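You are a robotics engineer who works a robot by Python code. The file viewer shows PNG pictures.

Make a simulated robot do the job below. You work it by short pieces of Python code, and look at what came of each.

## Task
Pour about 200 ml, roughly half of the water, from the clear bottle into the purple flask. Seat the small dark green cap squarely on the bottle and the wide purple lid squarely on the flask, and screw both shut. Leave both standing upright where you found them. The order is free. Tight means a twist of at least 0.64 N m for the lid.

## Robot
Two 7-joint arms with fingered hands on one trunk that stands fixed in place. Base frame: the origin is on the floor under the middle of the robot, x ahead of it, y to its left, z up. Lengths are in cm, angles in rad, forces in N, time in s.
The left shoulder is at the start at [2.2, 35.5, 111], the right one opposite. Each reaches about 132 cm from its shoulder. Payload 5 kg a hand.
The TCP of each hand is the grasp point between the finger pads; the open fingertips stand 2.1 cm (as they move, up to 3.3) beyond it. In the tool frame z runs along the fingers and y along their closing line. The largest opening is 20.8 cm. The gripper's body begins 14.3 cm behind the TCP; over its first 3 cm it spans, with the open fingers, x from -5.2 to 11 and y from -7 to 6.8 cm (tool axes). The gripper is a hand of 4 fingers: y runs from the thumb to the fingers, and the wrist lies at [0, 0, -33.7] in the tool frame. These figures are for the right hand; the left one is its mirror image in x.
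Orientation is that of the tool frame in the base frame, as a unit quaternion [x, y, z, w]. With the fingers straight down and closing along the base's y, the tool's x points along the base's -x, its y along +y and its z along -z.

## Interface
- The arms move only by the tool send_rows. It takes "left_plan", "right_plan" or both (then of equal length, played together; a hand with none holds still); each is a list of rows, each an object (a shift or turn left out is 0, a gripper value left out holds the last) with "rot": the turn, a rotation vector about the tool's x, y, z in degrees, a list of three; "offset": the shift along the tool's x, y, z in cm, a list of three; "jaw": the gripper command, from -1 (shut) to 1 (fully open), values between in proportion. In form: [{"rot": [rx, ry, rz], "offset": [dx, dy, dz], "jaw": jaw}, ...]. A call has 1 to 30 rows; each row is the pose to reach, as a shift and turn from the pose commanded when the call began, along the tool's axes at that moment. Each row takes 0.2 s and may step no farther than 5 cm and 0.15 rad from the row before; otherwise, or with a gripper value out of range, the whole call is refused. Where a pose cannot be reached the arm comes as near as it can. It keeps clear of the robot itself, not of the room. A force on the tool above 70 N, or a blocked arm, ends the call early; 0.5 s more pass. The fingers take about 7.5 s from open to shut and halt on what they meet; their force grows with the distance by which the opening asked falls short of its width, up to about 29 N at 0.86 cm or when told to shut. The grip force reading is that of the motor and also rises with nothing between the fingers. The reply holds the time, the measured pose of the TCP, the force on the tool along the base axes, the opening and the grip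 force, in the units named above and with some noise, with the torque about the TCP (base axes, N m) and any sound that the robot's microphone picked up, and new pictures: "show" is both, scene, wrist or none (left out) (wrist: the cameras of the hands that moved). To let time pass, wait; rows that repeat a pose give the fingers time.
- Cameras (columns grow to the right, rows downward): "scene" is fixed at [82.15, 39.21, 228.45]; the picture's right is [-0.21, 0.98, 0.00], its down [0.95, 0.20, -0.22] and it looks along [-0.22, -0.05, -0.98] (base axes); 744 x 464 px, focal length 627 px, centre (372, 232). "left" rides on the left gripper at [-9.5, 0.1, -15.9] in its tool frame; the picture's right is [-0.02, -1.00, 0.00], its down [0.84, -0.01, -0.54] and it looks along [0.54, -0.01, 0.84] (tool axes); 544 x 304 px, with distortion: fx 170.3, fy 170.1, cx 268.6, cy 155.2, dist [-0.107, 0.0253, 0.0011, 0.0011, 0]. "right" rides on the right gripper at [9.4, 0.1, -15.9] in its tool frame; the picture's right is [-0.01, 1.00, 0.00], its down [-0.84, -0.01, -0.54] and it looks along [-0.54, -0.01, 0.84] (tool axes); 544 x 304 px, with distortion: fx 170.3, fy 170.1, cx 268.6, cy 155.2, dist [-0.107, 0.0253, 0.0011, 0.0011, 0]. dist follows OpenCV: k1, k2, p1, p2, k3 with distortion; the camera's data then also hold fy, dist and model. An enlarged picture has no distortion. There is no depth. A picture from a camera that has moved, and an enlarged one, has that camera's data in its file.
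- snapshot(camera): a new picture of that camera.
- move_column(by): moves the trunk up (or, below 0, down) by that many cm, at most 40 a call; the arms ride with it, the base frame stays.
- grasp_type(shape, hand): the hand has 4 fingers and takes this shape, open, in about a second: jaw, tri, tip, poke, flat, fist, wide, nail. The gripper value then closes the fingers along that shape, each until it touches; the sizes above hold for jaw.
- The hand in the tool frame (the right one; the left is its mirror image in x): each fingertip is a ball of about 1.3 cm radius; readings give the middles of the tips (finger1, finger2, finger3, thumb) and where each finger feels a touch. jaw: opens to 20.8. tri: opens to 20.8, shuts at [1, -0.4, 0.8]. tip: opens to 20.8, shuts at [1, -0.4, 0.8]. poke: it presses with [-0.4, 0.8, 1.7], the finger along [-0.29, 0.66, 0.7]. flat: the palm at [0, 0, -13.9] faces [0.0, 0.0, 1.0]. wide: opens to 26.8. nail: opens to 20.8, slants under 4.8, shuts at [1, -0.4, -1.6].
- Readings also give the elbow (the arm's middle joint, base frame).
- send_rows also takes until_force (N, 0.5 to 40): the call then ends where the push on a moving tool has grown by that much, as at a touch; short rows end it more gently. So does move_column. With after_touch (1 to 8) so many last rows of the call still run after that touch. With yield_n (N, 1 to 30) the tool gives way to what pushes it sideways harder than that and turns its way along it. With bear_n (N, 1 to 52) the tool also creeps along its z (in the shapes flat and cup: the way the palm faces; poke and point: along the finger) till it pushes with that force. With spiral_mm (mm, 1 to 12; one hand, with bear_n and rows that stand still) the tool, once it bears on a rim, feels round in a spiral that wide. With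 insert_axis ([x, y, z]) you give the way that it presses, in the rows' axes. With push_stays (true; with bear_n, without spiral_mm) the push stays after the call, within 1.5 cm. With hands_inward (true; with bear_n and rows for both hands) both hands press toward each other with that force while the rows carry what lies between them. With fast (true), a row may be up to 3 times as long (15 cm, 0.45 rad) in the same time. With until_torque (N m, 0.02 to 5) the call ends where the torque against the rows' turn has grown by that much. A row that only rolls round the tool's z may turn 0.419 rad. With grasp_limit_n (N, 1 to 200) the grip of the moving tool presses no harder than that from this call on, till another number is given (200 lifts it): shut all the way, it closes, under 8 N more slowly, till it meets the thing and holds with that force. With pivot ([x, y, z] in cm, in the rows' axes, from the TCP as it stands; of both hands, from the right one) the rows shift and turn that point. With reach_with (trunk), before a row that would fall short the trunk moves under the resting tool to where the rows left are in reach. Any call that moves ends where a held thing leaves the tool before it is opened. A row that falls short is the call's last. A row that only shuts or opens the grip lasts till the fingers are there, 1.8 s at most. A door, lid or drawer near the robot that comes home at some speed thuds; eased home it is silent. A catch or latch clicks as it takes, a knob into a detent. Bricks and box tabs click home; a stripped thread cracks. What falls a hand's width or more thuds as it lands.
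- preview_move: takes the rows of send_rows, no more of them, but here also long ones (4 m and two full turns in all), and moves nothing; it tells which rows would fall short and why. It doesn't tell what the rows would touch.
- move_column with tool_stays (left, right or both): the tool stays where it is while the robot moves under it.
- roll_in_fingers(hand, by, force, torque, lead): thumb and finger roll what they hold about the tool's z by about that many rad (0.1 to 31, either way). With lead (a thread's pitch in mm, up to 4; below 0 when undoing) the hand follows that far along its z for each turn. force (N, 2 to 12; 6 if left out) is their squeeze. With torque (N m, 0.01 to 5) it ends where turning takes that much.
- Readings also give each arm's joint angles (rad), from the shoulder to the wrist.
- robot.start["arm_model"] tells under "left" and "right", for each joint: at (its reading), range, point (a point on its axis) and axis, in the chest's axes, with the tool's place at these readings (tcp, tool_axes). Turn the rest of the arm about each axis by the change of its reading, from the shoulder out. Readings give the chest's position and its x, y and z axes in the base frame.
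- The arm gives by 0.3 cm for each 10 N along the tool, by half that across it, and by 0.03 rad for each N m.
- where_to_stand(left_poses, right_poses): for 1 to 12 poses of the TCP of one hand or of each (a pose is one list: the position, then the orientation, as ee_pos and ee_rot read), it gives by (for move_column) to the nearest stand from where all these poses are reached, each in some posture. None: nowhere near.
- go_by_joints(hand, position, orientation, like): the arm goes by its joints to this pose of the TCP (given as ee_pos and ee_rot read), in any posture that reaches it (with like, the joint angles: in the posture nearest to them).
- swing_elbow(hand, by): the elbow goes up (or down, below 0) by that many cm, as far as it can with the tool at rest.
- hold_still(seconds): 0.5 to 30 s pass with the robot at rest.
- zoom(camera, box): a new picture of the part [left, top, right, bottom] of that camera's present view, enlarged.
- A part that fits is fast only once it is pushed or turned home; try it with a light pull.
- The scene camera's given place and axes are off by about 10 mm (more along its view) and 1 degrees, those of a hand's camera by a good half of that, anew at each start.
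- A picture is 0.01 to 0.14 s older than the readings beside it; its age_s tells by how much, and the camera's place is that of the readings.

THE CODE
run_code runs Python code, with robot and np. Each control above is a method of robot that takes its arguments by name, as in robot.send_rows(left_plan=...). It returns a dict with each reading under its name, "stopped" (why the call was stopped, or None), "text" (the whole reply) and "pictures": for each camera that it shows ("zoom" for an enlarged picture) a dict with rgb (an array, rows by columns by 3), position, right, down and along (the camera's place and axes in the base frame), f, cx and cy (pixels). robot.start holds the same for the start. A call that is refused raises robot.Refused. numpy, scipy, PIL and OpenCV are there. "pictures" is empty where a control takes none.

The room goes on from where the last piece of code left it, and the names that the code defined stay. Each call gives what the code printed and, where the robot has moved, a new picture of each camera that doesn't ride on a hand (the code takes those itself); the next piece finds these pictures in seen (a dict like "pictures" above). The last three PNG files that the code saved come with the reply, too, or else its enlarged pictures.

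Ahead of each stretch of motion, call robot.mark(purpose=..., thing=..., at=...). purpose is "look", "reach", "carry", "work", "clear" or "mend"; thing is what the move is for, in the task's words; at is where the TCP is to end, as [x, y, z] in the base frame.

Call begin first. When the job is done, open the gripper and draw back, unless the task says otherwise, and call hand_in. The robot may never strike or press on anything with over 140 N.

Request:
begin()

```text
The code runs in /workdir/runs/start0.
time: 0.0
left_ee_pos: [22.31, 41.06, 123.52]
left_ee_rot: [-0.3, 0.954, 0.001, 0.0]
left_wrist_force: [-0.2, 0.5, -0.2]
left_torque: [0.01, -0.04, 0.0]
left_opening: 20.76
left_gripper_force: 0.0
left_shape: jaw
left_fingertips: [[-2.92, 11.76, 0.79], [2.89, 11.73, 0.8], [2.92, -11.78, 0.81], [-2.96, -11.75, 0.85]]
left_joint angles: [0.321, 2.168, 0.696, 2.213, -0.433, 1.847, -0.007]
left_elbow: [-4.4, 76.27, 140.93]
right_ee_pos: [44.87, 12.93, 123.85]
right_ee_rot: [-0.301, 0.954, 0.001, 0.0]
right_wrist_force: [0.0, 0.2, -0.1]
right_torque: [-0.01, -0.04, 0.02]
right_opening: 20.76
right_gripper_force: 0.1
right_shape: jaw
right_fingertips: [[2.89, 11.61, 0.95], [-2.89, 11.59, 0.86], [-2.89, -11.58, 0.91], [2.94, -11.71, 0.88]]
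right_joint angles: [2.164, -0.021, -1.262, 1.407, -1.004, 1.906, 2.58]
right_elbow: [43.87, -30.68, 140.13]
trunk travel left (down, up): [-48.8, 13.3]
chest position: [0.23, -0.08, 111.0]
chest axes: [[1.0, 0.0, -0.0061], [0.0, 1.0, 0.0], [0.0061, 0.0, 1.0]]
at 0 s; pictures: scene
```

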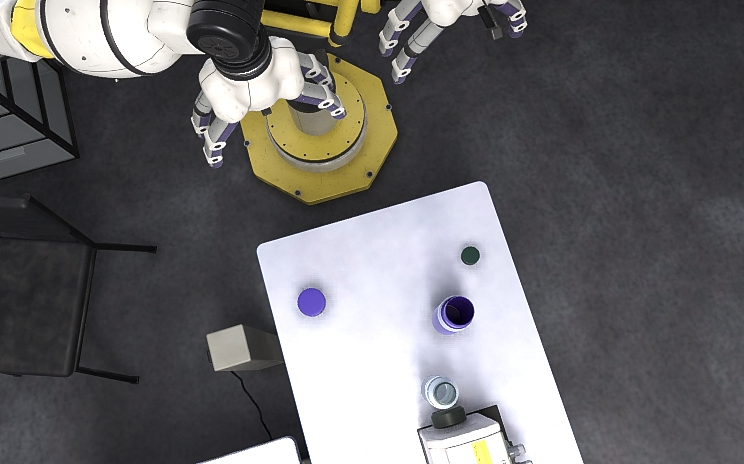

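```python
import json
from PIL import Image
print({k:(v if k!='pictures' else None) for k,v in robot.start.items()})
sc=robot.start['pictures']['scene']
print({k:v for k,v in sc.items() if k!='rgb'})
z=robot.zoom(camera='scene',box=[400,230,520,350])
print(z['text'])
Image.fromarray(z['pictures']['zoom']['rgb']).save('z1.png')
z2=robot.zoom(camera='scene',box=[390,344,550,464])
Image.fromarray(z2['pictures']['zoom']['rgb']).save('z2.png')
z3=robot.zoom(camera='scene',box=[250,260,374,340])
Image.fromarray(z3['pictures']['zoom']['rgb']).save('z3.png')
print({k:v for k,v in z['pictures']['zoom'].items() if k!='rgb'})
```

```text
{'stopped': None, 'text': 'time: 0.0\nleft_ee_pos: [22.31, 41.06, 123.52]\nleft_ee_rot: [-0.3, 0.954, 0.001, 0.0]\nleft_wrist_force: [-0.2, 0.5, -0.2]\nleft_torque: [0.01, -0.04, 0.0]\nleft_opening: 20.76\nleft_gripper_force: 0.0\nleft_shape: jaw\nleft_fingertips: [[-2.92, 11.76, 0.79], [2.89, 11.73, 0.8], [2.92, -11.78, 0.81], [-2.96, -11.75, 0.85]]\nleft_joint angles: [0.321, 2.168, 0.696, 2.213, -0.433, 1.847, -0.007]\nleft_elbow: [-4.4, 76.27, 140.93]\nright_ee_pos: [44.87, 12.93, 123.85]\nright_ee_rot: [-0.301, 0.954, 0.001, 0.0]\nright_wrist_force: [0.0, 0.2, -0.1]\nright_torque: [-0.01, -0.04, 0.02]\nright_opening: 20.76\nright_gripper_force: 0.1\nright_shape: jaw\nright_fingertips: [[2.89, 11.61, 0.95], [-2.89, 11.59, 0.86], [-2.89, -11.58, 0.91], [2.94, -11.71, 0.88]]\nright_joint angles: [2.164, -0.021, -1.262, 1.407, -1.004, 1.906, 2.58]\nright_elbow: [43.87, -30.68, 140.13]\ntrunk travel left (down, up): [-48.8, 13.3]\nchest position: [0.23, -0.08, 111.0]\nchest axes: [[1.0, 0.0, -0.0061], [0.0, 1.0, 0.0], [0.0061, 0.0, 1.0]]', 'time': 0.0, 'left_ee_pos': [22.31, 41.06, 123.52], 'left_ee_rot': [-0.3, 0.954, 0.001, 0.0], 'left_wrist_force':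 [-0.2, 0.5, -0.2], 'left_torque': [0.01, -0.04, 0.0], 'left_opening': 20.76, 'left_gripper_force': 0.0, 'left_shape': 'jaw', 'left_fingertips': [[-2.92, 11.76, 0.79], [2.89, 11.73, 0.8], [2.92, -11.78, 0.81], [-2.96, -11.75, 0.85]], 'left_joint angles': [0.321, 2.168, 0.696, 2.213, -0.433, 1.847, -0.007], 'left_elbow': [-4.4, 76.27, 140.93], 'right_ee_pos': [44.87, 12.93, 123.85], 'right_ee_rot': [-0.301, 0.954, 0.001, 0.0], 'right_wrist_force': [0.0, 0.2, -0.1], 'right_torque': [-0.01, -0.04, 0.02], 'right_opening': 20.76, 'right_gripper_force': 0.1, 'right_shape': 'jaw', 'right_fingertips': [[2.89, 11.61, 0.95], [-2.89, 11.59, 0.86], [-2.89, -11.58, 0.91], [2.94, -11.71, 0.88]], 'right_joint angles': [2.164, -0.021, -1.262, 1.407, -1.004, 1.906, 2.58], 'right_elbow': [43.87, -30.68, 140.13], 'trunk travel left (down, up)': [-48.8, 13.3], 'chest position': [0.23, -0.08, 111.0], 'chest axes': [[1.0, 0.0, -0.0061], [0.0, 1.0, 0.0], [0.0061, 0.0, 1.0]], 'pictures': None, 'arm_model': {'left': {'at': [0.32114, 2.16857, 0.69674, 2.21325, -0.43354, 1.84743, -0.00733], 'range': [[-1.15192, 2.96706], [-0.40143, 2.56563], [-2.56563, 2.56563], [0.03491, 2.51327], [-2.86234, 2.86234], [-2.00713, 2.00713], [-3.00197, 3.00197]], 'point': [[2.0, 26.86, 0.0], [2.0, 35.53, 0.0], [-0.71, 48.17, 8.16], [-4.96, 76.32, 29.98], [4.11, 66.17, 37.4], [21.87, 41.07, 46.25], [21.9, 41.07, 40.75]], 'axis': [[0.0, -1.0, 0.0], [0.9489, 0.0, 0.3155], [0.1776, -0.8266, -0.534], [0.809, 0.4316, -0.3991], [-0.555, 0.7844, -0.2768], [0.8155, 0.5788, 0.0049], [-0.0062, 0.0003, 1.0]], 'slides': [False, False, False, False, False, False, False], 'tcp': [22.08, 41.07, 12.54], 'tool_axes': [[-0.8197, -0.5727, -0.005], [-0.5727, 0.8197, -0.0038], [0.0062, -0.0003, -1.0]]}, 'right': {'at': [2.16438, -0.02059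, -1.26257, 1.40621, -1.00391, 1.90607, 2.57995], 'range': [[-1.15192, 2.96706], [-0.40143, 2.56563], [-2.56563, 2.56563], [0.03491, 2.51327], [-2.86234, 2.86234], [-2.00713, 2.00713], [-3.00197, 3.00197]], 'point': [[2.0, -26.86, 0.0], [2.0, -35.53, 0.0], [14.67, -35.22, 8.55], [43.55, -30.94, 29.39], [45.98, -17.25, 36.25], [44.46, 12.92, 46.77], [44.49, 12.92, 41.27]], 'axis': [[0.0, -1.0, 0.0], [0.5593, 0.0, -0.8289], [0.8288, 0.0206, 0.5592], [-0.5278, -0.3033, 0.7934], [-0.0476, 0.9432, 0.3289], [-0.9988, -0.0483, -0.0061], [0.0061, 0.0001, -1.0]], 'slides': [False, False, False, False, False, False, False], 'tcp': [44.66, 12.92, 13.05], 'tool_axes': [[-0.8196, -0.5728, -0.0051], [-0.5728, 0.8197, -0.0034], [0.0061, 0.0001, -1.0]]}}}
{'position': array([ 82.15,  39.21, 228.45]), 'right': array([-0.2052,  0.9787,  0.    ]), 'down': array([ 0.9544,  0.2001, -0.2217]), 'along': array([-0.217 , -0.0455, -0.9751]), 'f': 627.1, 'cx': 372.0, 'cy': 232.0, 'age_s': 0.052}
3.87 times; it has an f, cx and cy of its own
{'position': array([ 82.15,  39.21, 228.45]), 'right': array([-0.2052,  0.9787,  0.    ]), 'down': array([ 0.9544,  0.2001, -0.2217]), 'along': array([-0.217 , -0.0455, -0.9751]), 'f': 2424.9, 'cx': 31.7, 'cy': 7.7, 'age_s': 0.052}
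at 0 s; pictures: z1.png, z2.png, z3.png
```

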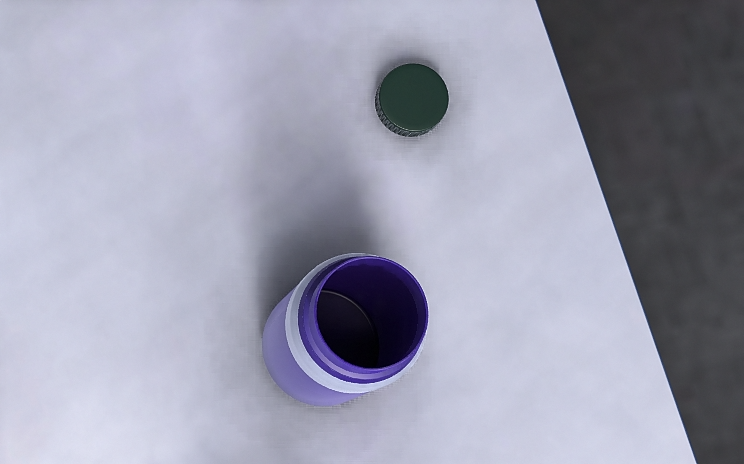

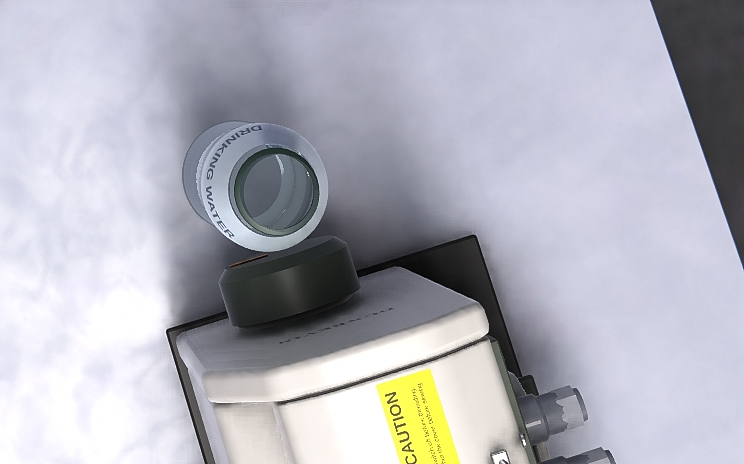

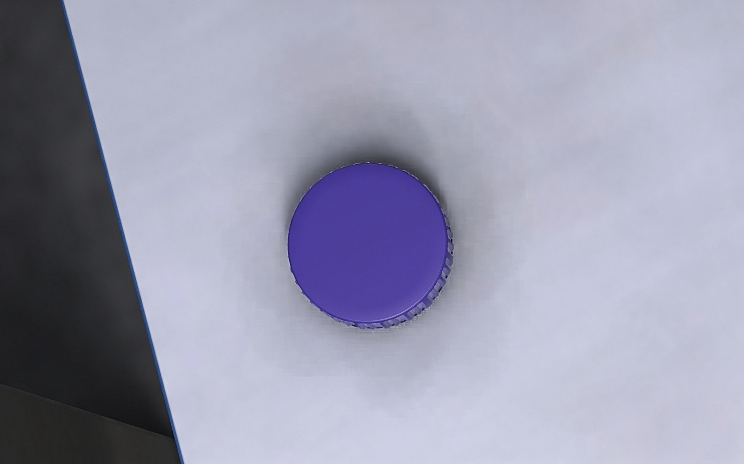

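```python
L0=robot.snapshot(camera='left')['pictures']['left']
R0=robot.snapshot(camera='right')['pictures']['right']
for p in (L0,R0): print({k:v for k,v in p.items() if k!='rgb'})
Image.fromarray(L0['rgb']).resize((1088,608),Image.LANCZOS).save('L0.png')
Image.fromarray(R0['rgb']).resize((1088,608),Image.LANCZOS).save('R0.png')
Image.fromarray(sc['rgb']).resize((1488,928),Image.LANCZOS).save('S0.png')
```

```text
{'position': array([ 30.  ,  46.54, 139.35]), 'right': array([ 0.5854, -0.8107,  0.0019]), 'down': array([-0.6841, -0.4927,  0.5378]), 'along': array([-0.4351, -0.3161, -0.8431]), 'f': 170.3, 'cx': 268.6, 'cy': 155.2, 'fy': 170.1, 'dist': array([-0.107 ,  0.0253,  0.0011,  0.0011,  0.    ]), 'model': 'radial', 'age_s': 0.039}
{'position': array([ 37.22,   7.69, 139.76]), 'right': array([-5.603e-01,  8.283e-01, -2.000e-04]), 'down': array([0.6977, 0.472 , 0.5389]), 'along': array([ 0.4464,  0.3019, -0.8424]), 'f': 170.3, 'cx': 268.6, 'cy': 155.2, 'fy': 170.1, 'dist': array([-0.107 ,  0.0253,  0.0011,  0.0011,  0.    ]), 'model': 'radial', 'age_s': 0.047}
at 0 s; pictures: L0.png, R0.png, S0.png
```

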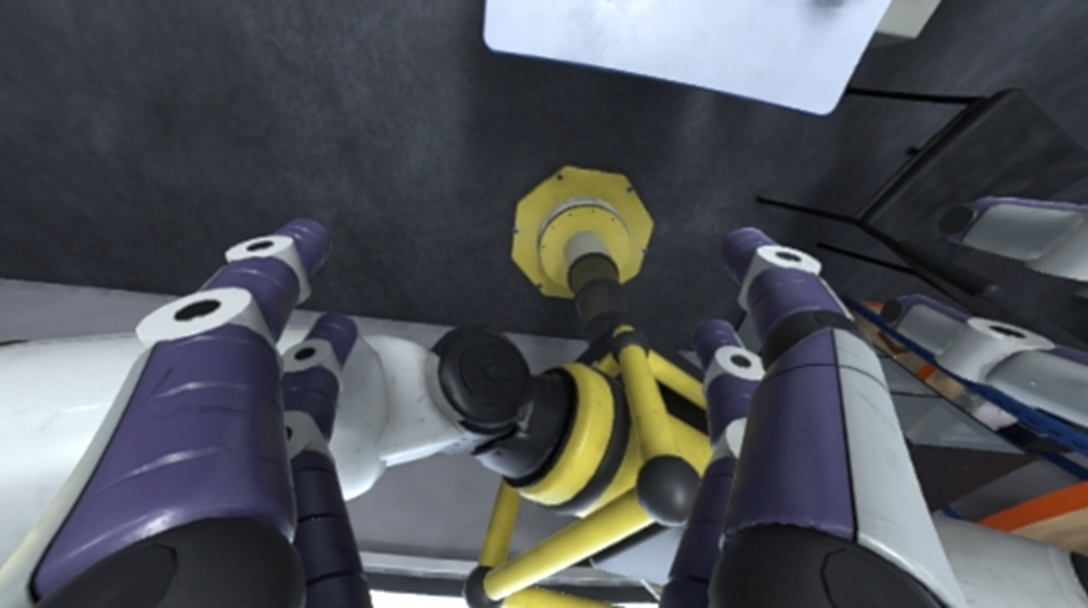

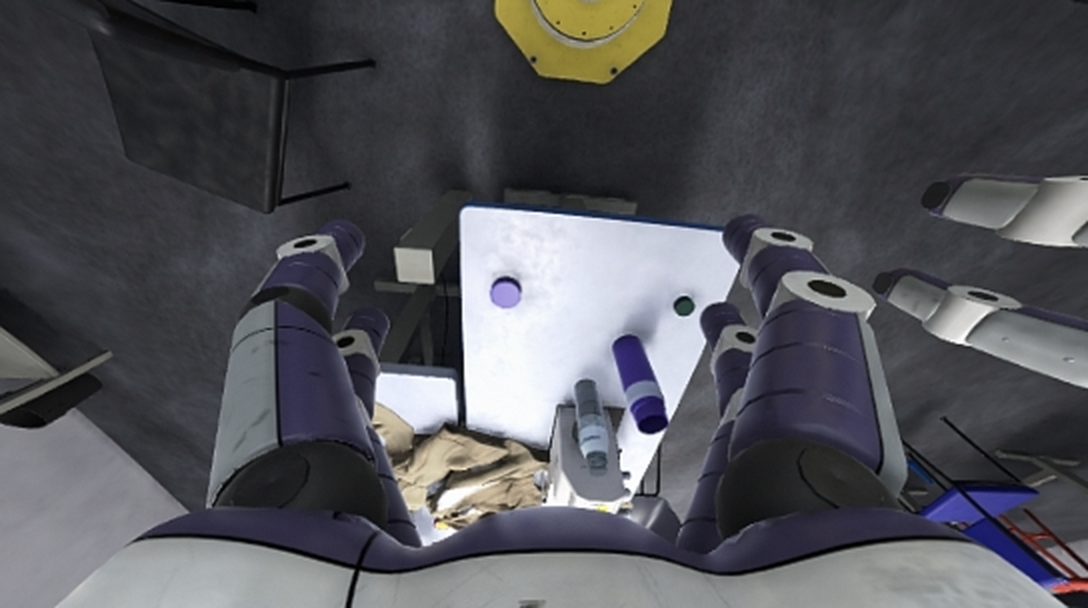

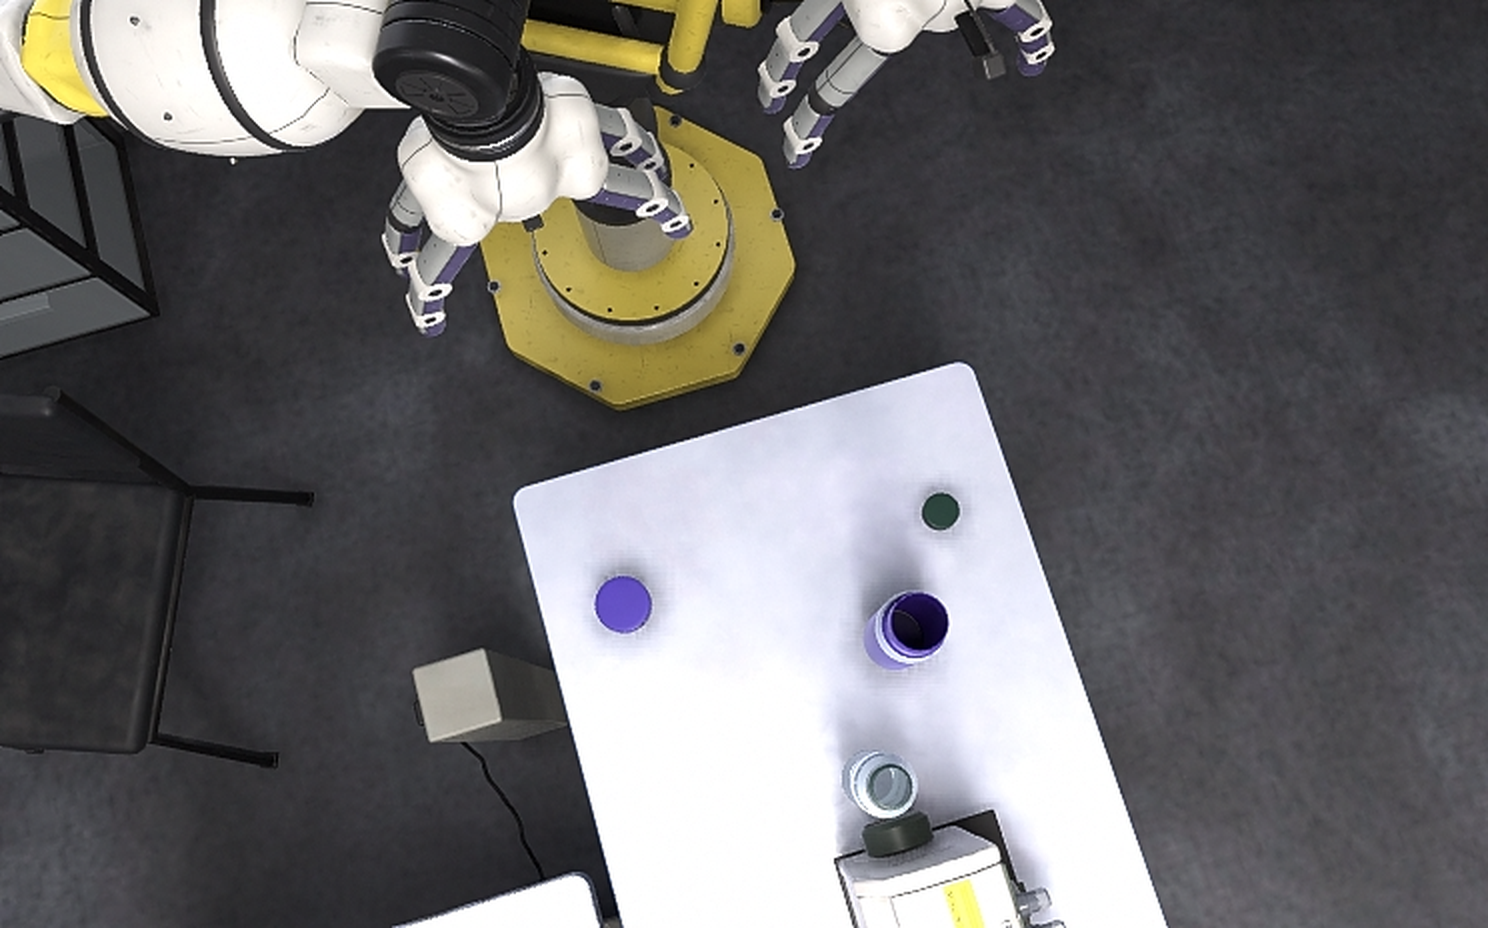

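```python
def zoom(cam,box,name=None):
    p=robot.zoom(camera=cam,box=box)['pictures']['zoom']
    if name: Image.fromarray(p['rgb']).save(name)
    return p
Rz1=zoom('right',[265,155,365,250],'a.png')
Rz2=zoom('right',[310,135,370,180],'b.png')
Rz3=zoom('right',[220,95,290,165],'c.png')
for p in (Rz1,Rz2,Rz3): print({k:v for k,v in p.items() if k!='rgb'},p['rgb'].shape)
for p,n in ((Rz1,'a.png'),(Rz2,'b.png'),(Rz3,'c.png')):
    im=Image.fromarray(p['rgb']); im.resize((im.width*2,im.height*2),Image.LANCZOS).save(n)
```

```text
{'position': array([ 37.22,   7.69, 139.76]), 'right': array([-5.603e-01,  8.283e-01, -2.000e-04]), 'down': array([0.6977, 0.472 , 0.5389]), 'along': array([ 0.4464,  0.3019, -0.8424]), 'f': 516.7, 'cx': 122.1, 'cy': 0.7, 'age_s': 0.047} (307, 544, 3)
{'position': array([ 37.22,   7.69, 139.76]), 'right': array([-5.603e-01,  8.283e-01, -2.000e-04]), 'down': array([0.6977, 0.472 , 0.5389]), 'along': array([ 0.4464,  0.3019, -0.8424]), 'f': 1117.8, 'cx': -210.3, 'cy': 138.4, 'age_s': 0.047} (307, 544, 3)
{'position': array([ 37.22,   7.69, 139.76]), 'right': array([-5.603e-01,  8.283e-01, -2.000e-04]), 'down': array([0.6977, 0.472 , 0.5389]), 'along': array([ 0.4464,  0.3019, -0.8424]), 'f': 729.9, 'cx': 332.1, 'cy': 264.9, 'age_s': 0.047} (307, 544, 3)
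at 0 s; pictures: a.png, b.png, c.png
```

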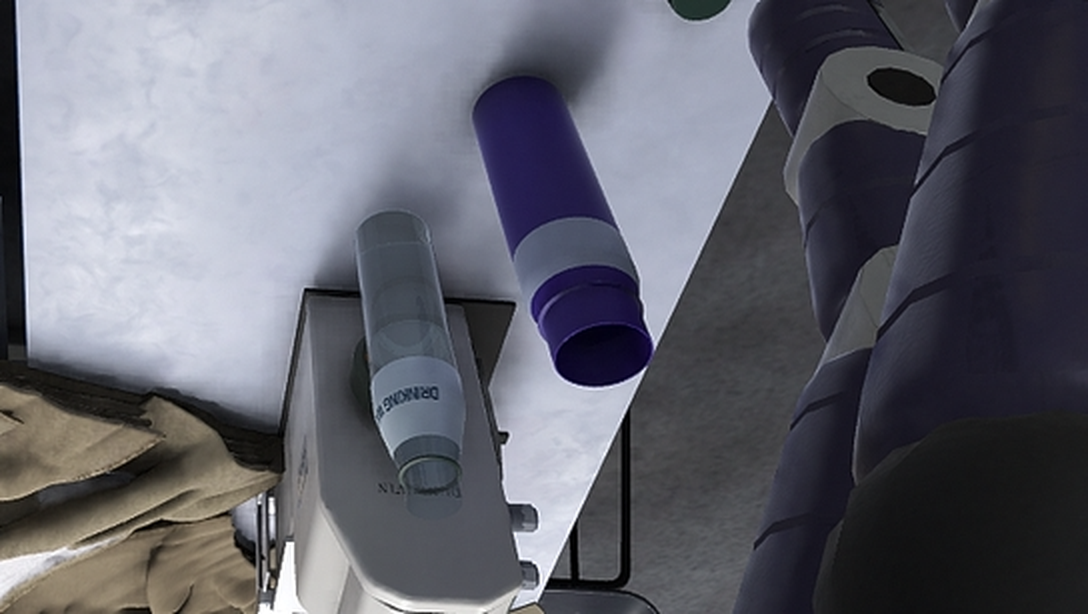

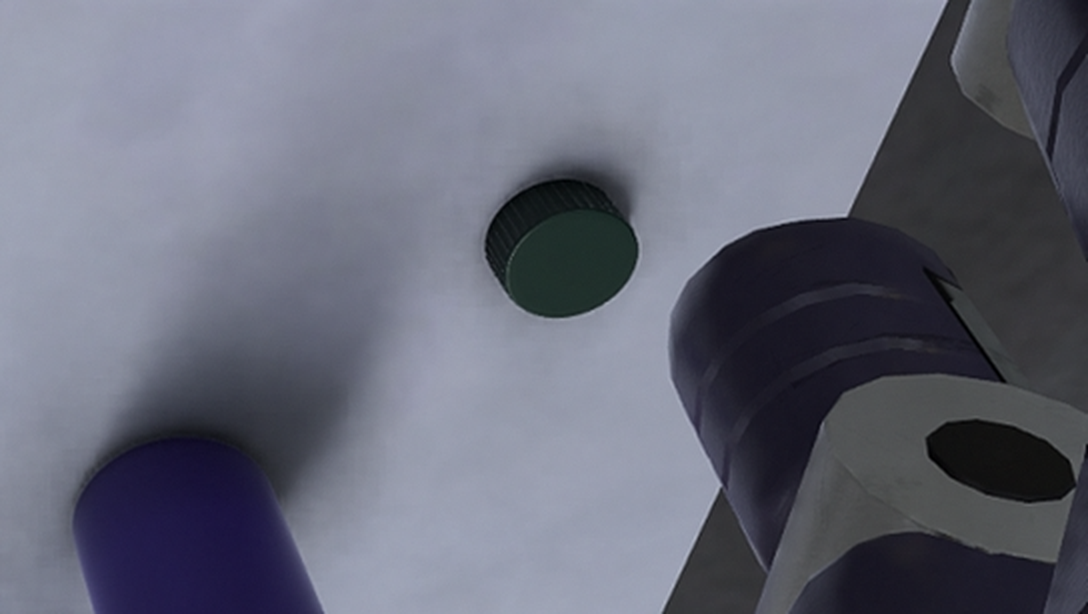

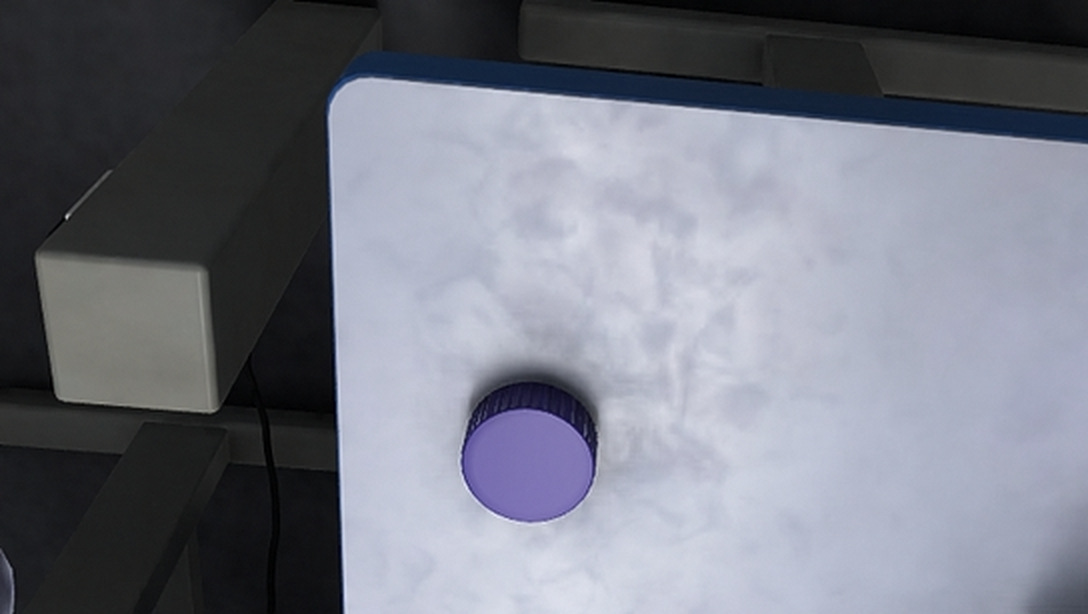

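```python
import cv2
from scipy.spatial.transform import Rotation as Ro
np.set_printoptions(precision=3,suppress=True,linewidth=160)
def ray(p,u,v):
    if 'dist' in p:
        K=np.array([[p['f'],0,p['cx']],[0,p['fy'],p['cy']],[0,0,1]])
        x,y=cv2.undistortPointsIter(np.array([[[u,v]]],float),K,np.array(p['dist']),None,None,(3,100,1e-9))[0,0]
    else:
        x=(u-p['cx'])/p['f']; y=(v-p['cy'])/p['f']
    d=np.array(p['along'])+x*np.array(p['right'])+y*np.array(p['down'])
    return np.array(p['position']),d/np.linalg.norm(d)
def proj(p,X):
    X=np.atleast_2d(X)-np.array(p['position'])
    c=np.stack([X@p['right'],X@p['down'],X@p['along']],1)
    if 'dist' in p:
        K=np.array([[p['f'],0,p['cx']],[0,p['fy'],p['cy']],[0,0,1]])
        return cv2.projectPoints(c,np.zeros(3),np.zeros(3),K,np.array(p['dist']))[0][:,0]
    return np.stack([p['cx']+p['f']*c[:,0]/c[:,2],p['cy']+p['f']*c[:,1]/c[:,2]],1)
def tri(*rs):
    A=np.zeros((3,3));b=np.zeros(3)
    for o,d in rs:
        M=np.eye(3)-np.outer(d,d);A+=M;b+=M@o
    X=np.linalg.solve(A,b)
    return X,[round(float(np.linalg.norm(np.cross(X-o,d))),2) for o,d in rs]
def atz(p,u,v,z):
    o,d=ray(p,u,v);return o+d*(z-o[2])/d[2]
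Sz1=z['pictures']['zoom'];Sz2=z2['pictures']['zoom'];Sz3=z3['pictures']['zoom']
print('cap top',tri(ray(Sz1,414,97),ray(Rz2,572/2,263/2)))
print('lid top',tri(ray(Sz3,368,243),ray(Rz3,528/2,465/2)))
print('flask top',tri(ray(Sz1,372,312),ray(Rz1,603/2,354/2)))
print('bottle top',tri(ray(Sz2,281,192),ray(Rz1,434/2,503/2)))
print('bottle ring',tri(ray(Sz2,275,191),ray(Rz1,430/2,474/2)))
print('table corner',tri(ray(sc,516/2,490/2),ray(Rz3,338/2,86/2),ray(L0,830/2,112/2)))
print('table corner2',tri(ray(sc,970/2,365/2),ray(L0,487/2,47/2)))
print('post',tri(ray(sc,483/2,650/2),ray(Rz3,208/2,266/2)))
print('base', tri(ray(sc,595/2,385/2),ray(R0,533/2,59/2),ray(L0,629/2,190/2)))
print('base', tri(ray(sc,739/2,349/2),ray(R0,613/2,71/2),ray(L0,560/2,178/2)))
```

```text
cap top (array([50.401, 56.332, 78.937]), [0.96, 0.96])
lid top (array([68.851, 21.661, 80.997]), [0.18, 0.18])
flask top (array([66.508, 53.766, 99.821]), [0.68, 0.68])
bottle top (array([ 82.986,  54.066, 100.603]), [0.39, 0.39])
bottle ring (array([82.97 , 54.036, 98.573]), [0.33, 0.33])
table corner (array([58.52 ,  6.372, 78.86 ]), [0.98, 0.52, 1.03])
table corner2 (array([31.738, 56.629, 81.741]), [0.21, 0.21])
post (array([76.738,  3.989, 65.072]), [0.36, 0.36])
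base (array([26.408,  0.226, 10.289]), [1.65, 1.43, 1.36])
base (array([14.238, 23.784,  9.174]), [1.75, 1.59, 1.13])
at 0 s; pictures: none, as the robot has not moved
```

```python
def zc(cam,u,v,k=6):
    W,H=(744,464) if cam=='scene' else (544,304)
    w,h=W/k/2,H/k/2
    u=min(max(u,w),W-w);v=min(max(v,h),H-h)
    return zoom(cam,[u-w,v-h,u+w,v+h])
def show(p,name,s=2,gamma=1.0,crop=None):
    a=p['rgb'] if isinstance(p,dict) else p
    if crop: a=a[crop[1]:crop[3],crop[0]:crop[2]]
    a=(255*(a/255.)**gamma).astype(np.uint8)
    im=Image.fromarray(a); im.resize((int(im.width*s),int(im.height*s)),Image.BICUBIC).save(name)
P={}
P['S_bot']=zc('scene',445,405);P['S_fl']=zc('scene',455,314);P['S_cap']=zc('scene',470,256);P['S_lid']=zc('scene',312,302)
P['S_rh0']=zoom('scene',[170,40,360,180]);P['S_lh0']=zoom('scene',[365,0,540,100]);P['S_base']=zoom('scene',[230,40,410,210])
P['S_c1']=zc('scene',262,250);P['S_c2']=zc('scene',482,186)
P['R0_bot']=zoom('right',[270,184,325,240]);P['R0_fl']=zoom('right',[295,163,345,220]);P['R0_cap']=zc('right',342,153);P['R0_lid']=zc('right',253,146)
P['R0_base']=zoom('right',[240,0,345,55]);P['L0_base']=zoom('left',[245,75,340,160]);P['L0_c1']=zc('left',412,50);P['L0_c2']=zc('left',246,22)
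st0=robot.start
show(P['S_bot'],'a.png',2,0.8);show(P['R0_bot'],'b.png',3,0.7);show(P['R0_fl'],'c.png',3,0.6)
```

```text
at 0 s; pictures: a.png, b.png, c.png
```

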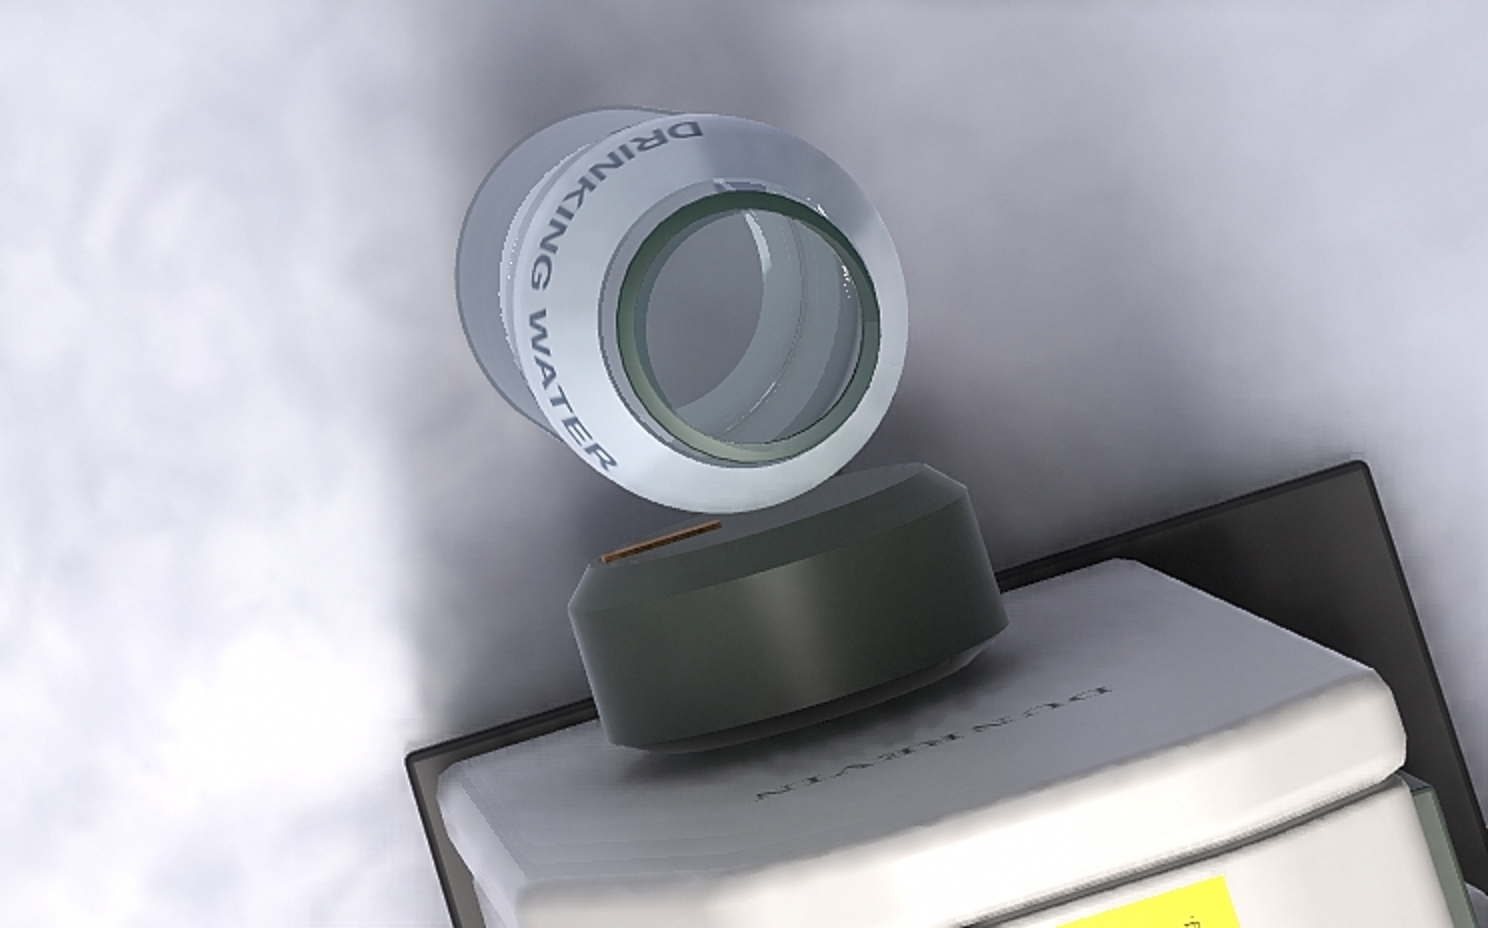

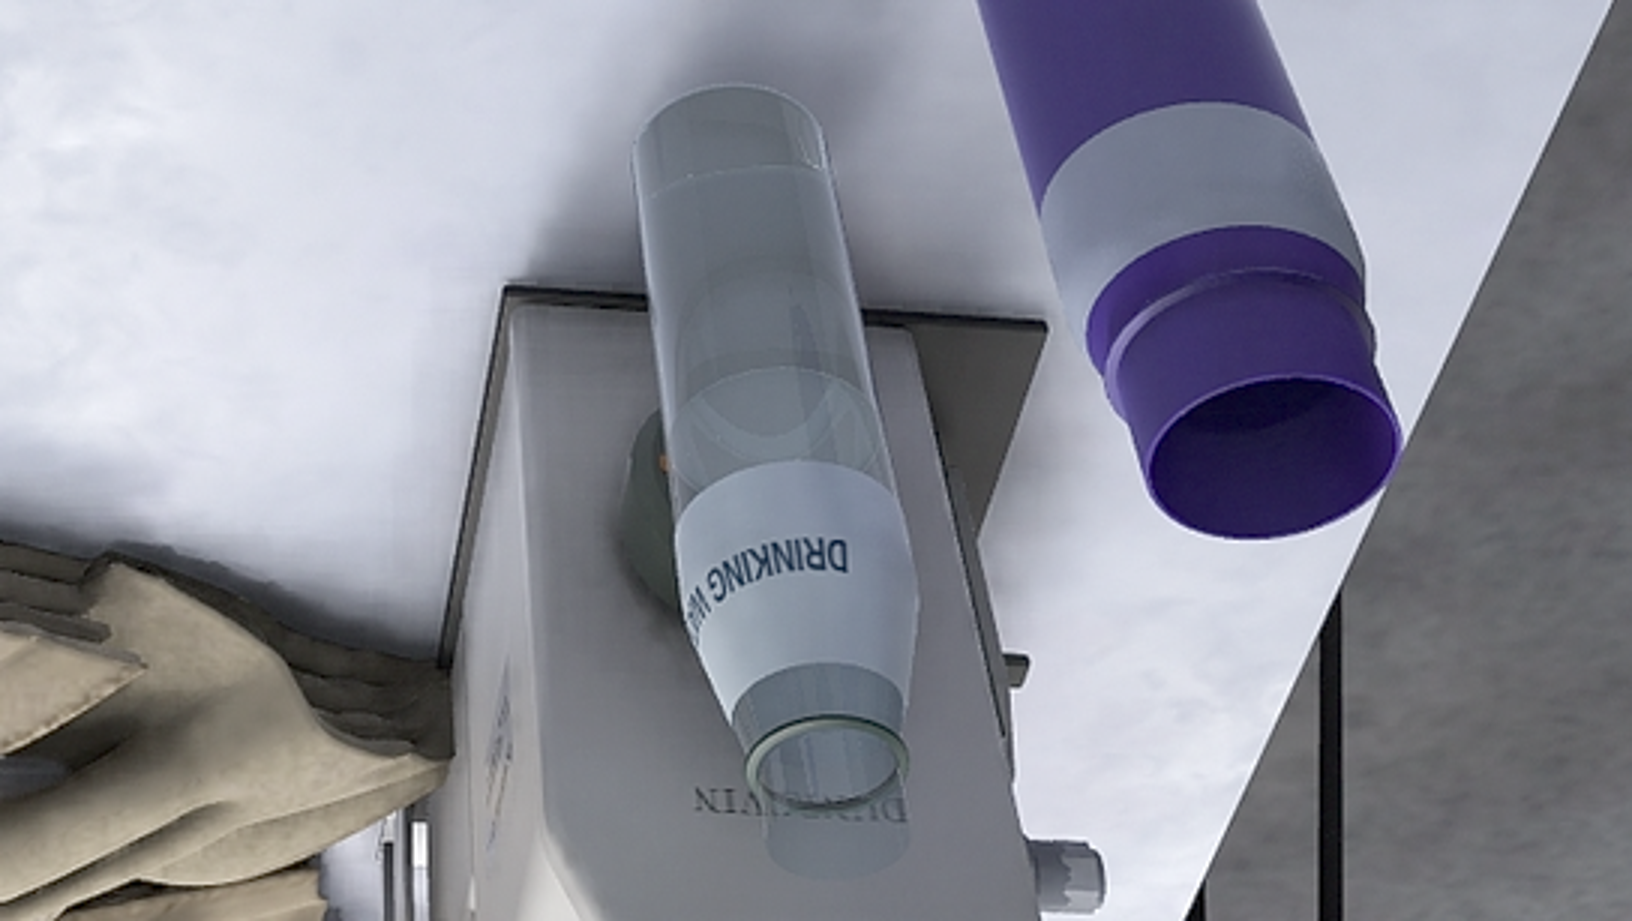

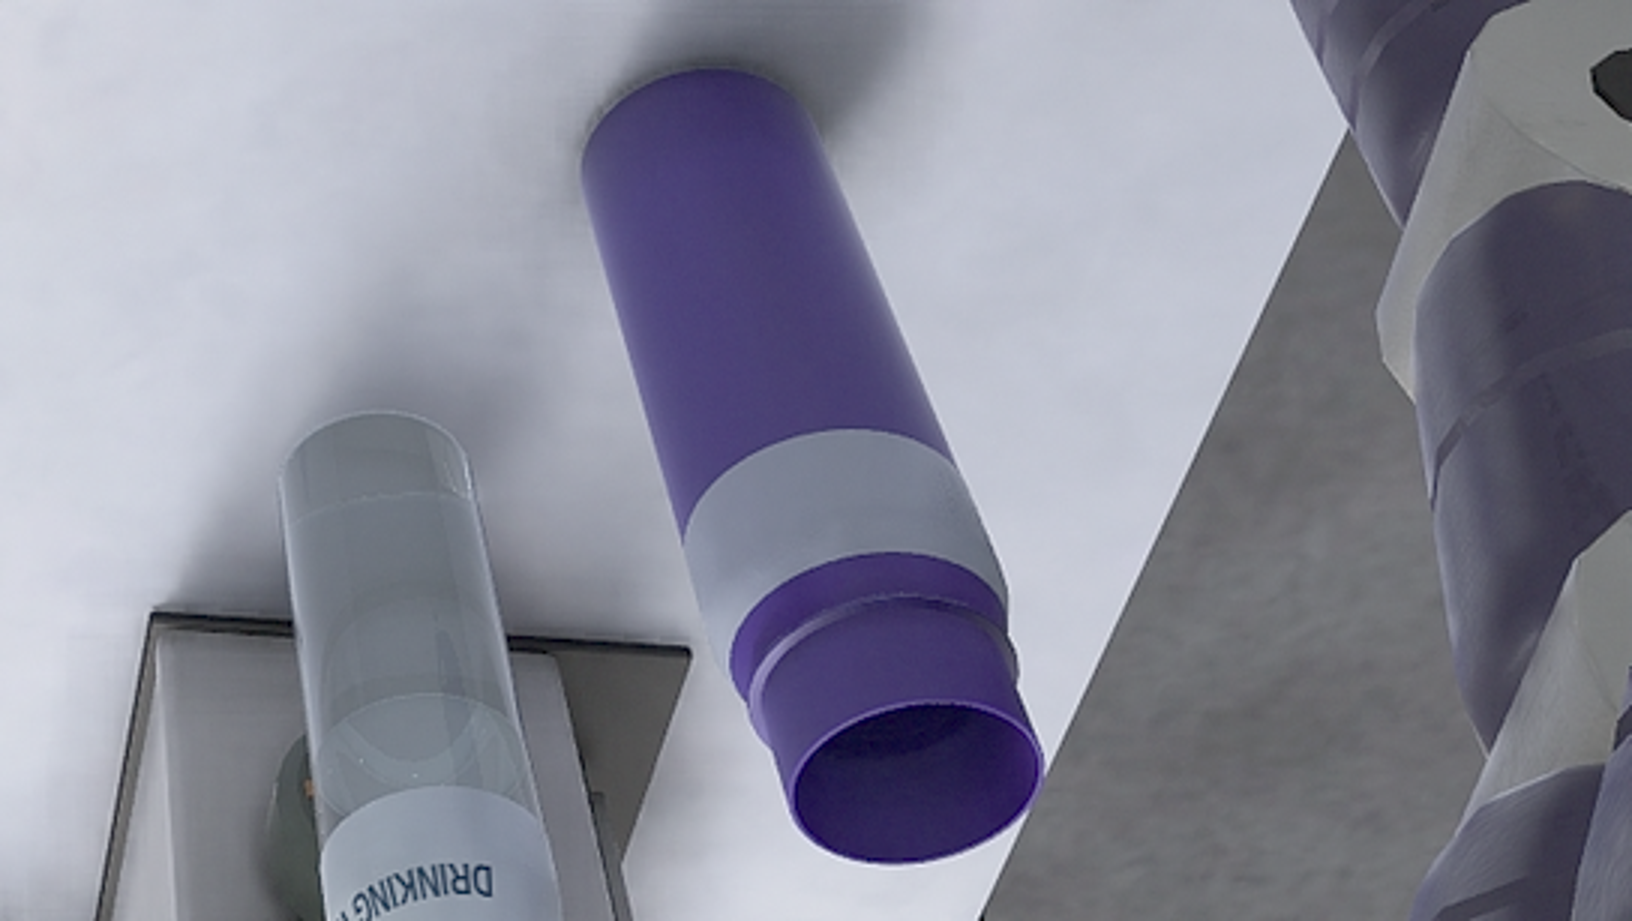

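```python
show(P['S_base'],'a.png',2,0.8);show(P['R0_base'],'b.png',3,0.7);show(P['L0_base'],'c.png',3,0.7)
```

```text
at 0 s; pictures: a.png, b.png, c.png
```

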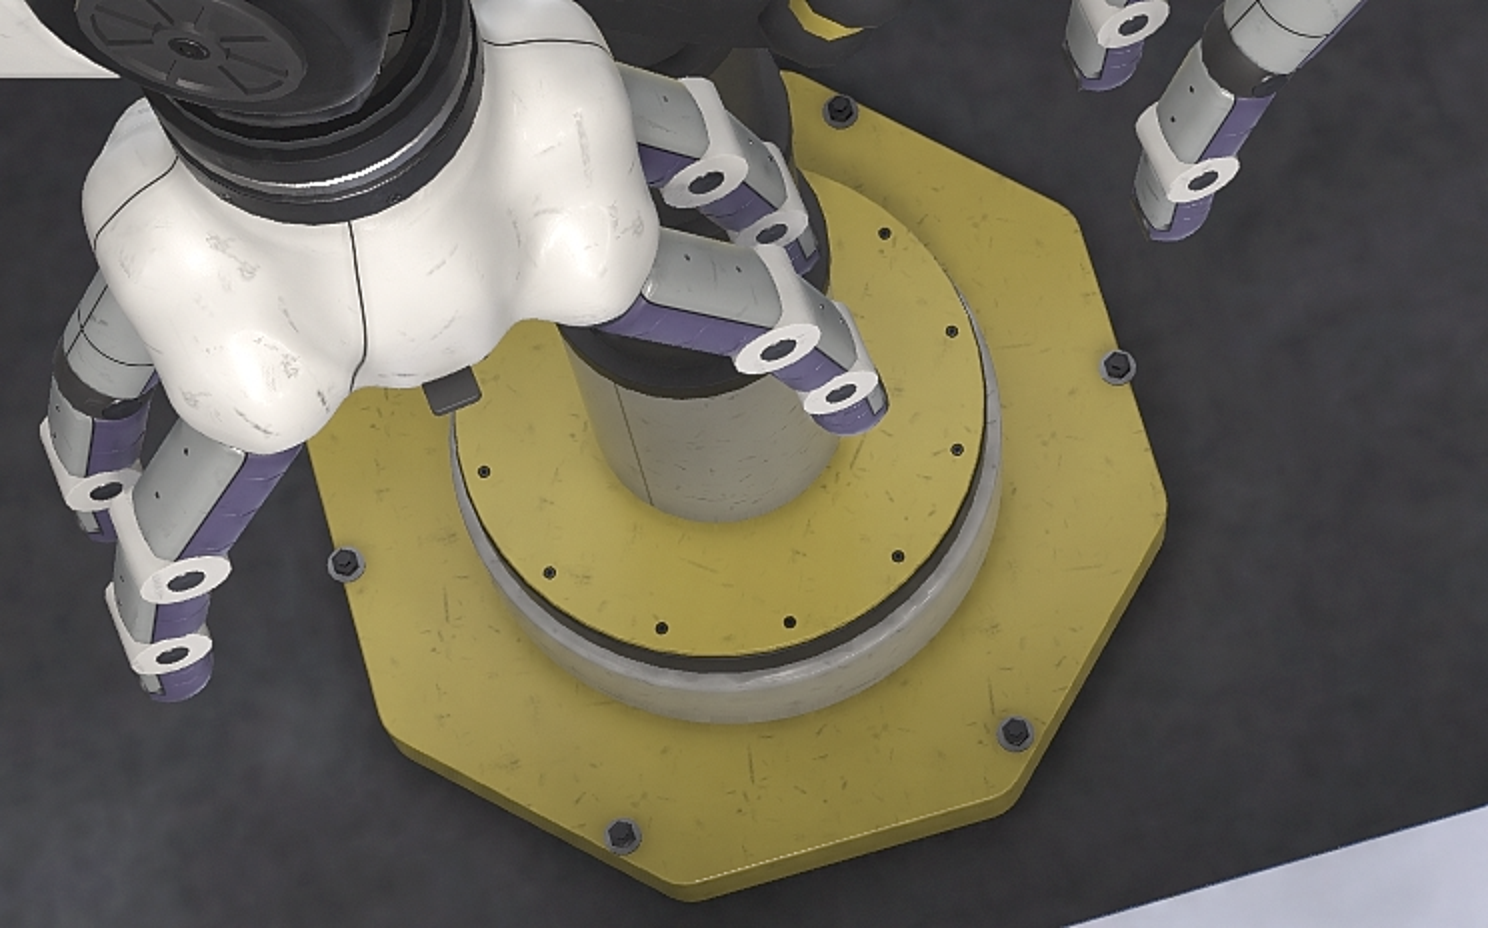

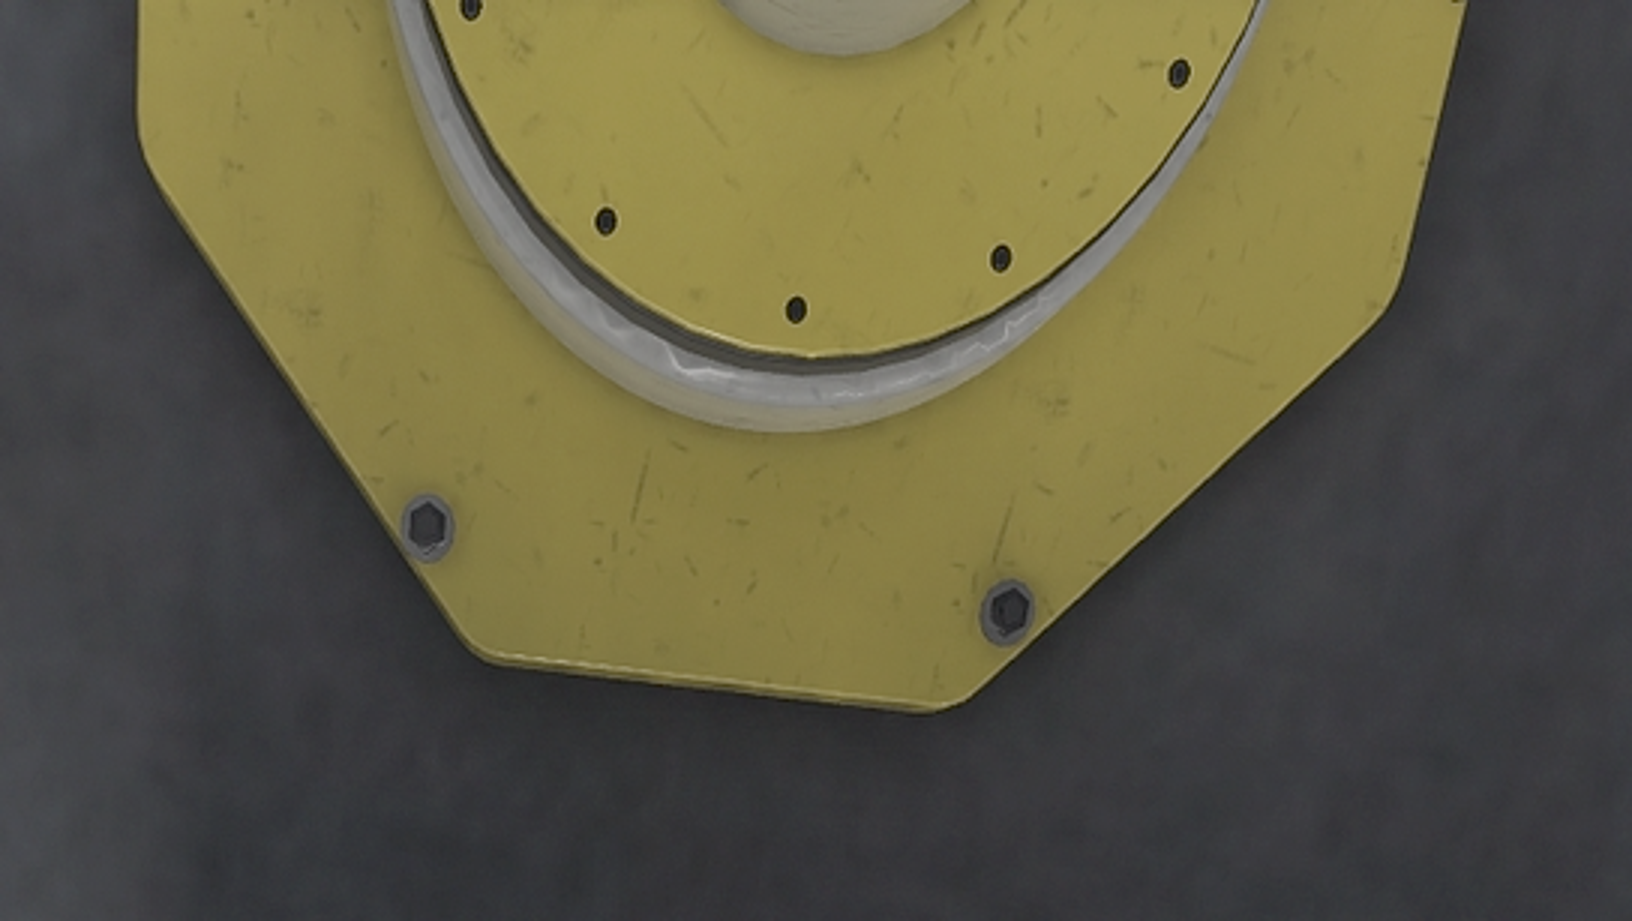

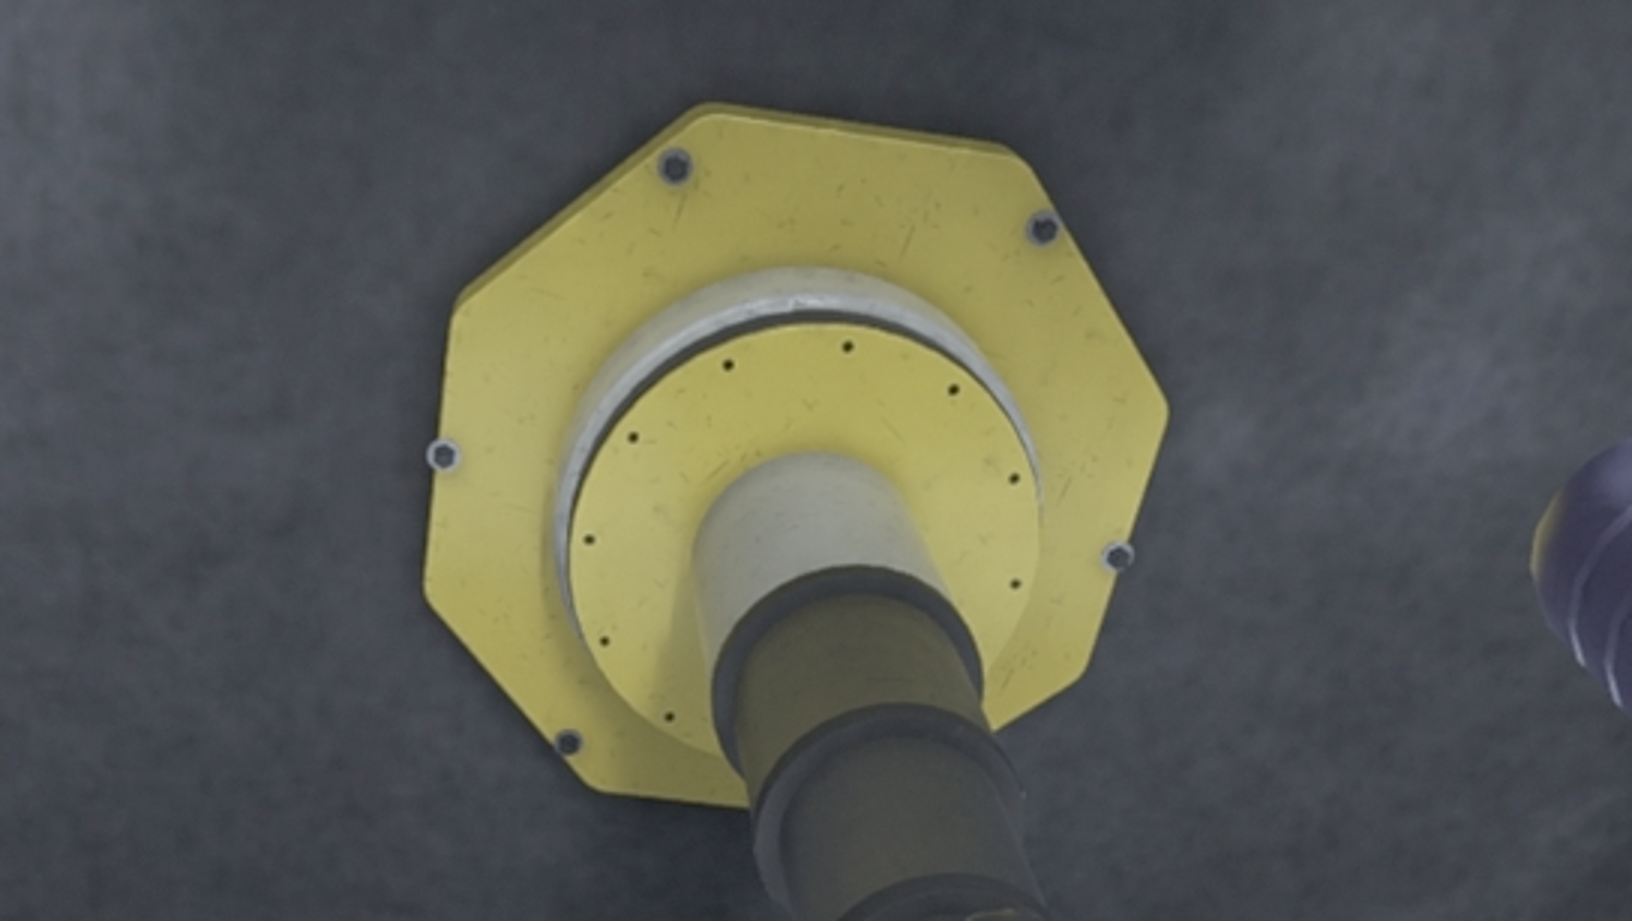

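```python
def tipsW(st,h):
    return np.array(st[h+'_ee_pos'])+Ro.from_quat(st[h+'_ee_rot']).apply(st[h+'_fingertips'])
def overlay(p,name,s=2,gamma=1.0,balls=(),curves=(),crop=None):
    a=(255*(p['rgb']/255.)**gamma).astype(np.uint8)
    a=cv2.resize(a,None,fx=s,fy=s,interpolation=cv2.INTER_CUBIC)
    for X,r in balls:
        u=proj(p,X)[0]*s; d=(np.array(X)-p['position'])@p['along']
        cv2.circle(a,(int(u[0]),int(u[1])),max(1,int(r*p['f']/d*s)),(255,0,0),1,cv2.LINE_AA)
    for C in curves:
        u=proj(p,C)*s
        cv2.polylines(a,[np.round(u*16).astype(np.int32)],False,(255,0,0),1,cv2.LINE_AA,4)
    if crop: a=a[crop[1]:crop[3],crop[0]:crop[2]]
    Image.fromarray(a).save(name)
overlay(P['S_rh0'],'a.png',2,0.6,[(x,1.3) for x in tipsW(st0,'right')])
overlay(P['S_lh0'],'b.png',2,0.6,[(x,1.3) for x in tipsW(st0,'left')]+[(L0['position'],0.5)])
show(P['S_fl'],'c.png',2,0.7)
print(proj(P['S_rh0'],tipsW(st0,'right'))*2,proj(P['S_lh0'],tipsW(st0,'left'))*2)
```

```text
[[1141.447  377.917]
 [1221.296  558.754]
 [ 416.629  881.402]
 [ 337.487  692.648]] [[1253.284  360.716]
 [1136.645  141.386]
 [ 156.906  523.708]
 [ 266.548  754.645]]
at 0 s; pictures: a.png, b.png, c.png
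```

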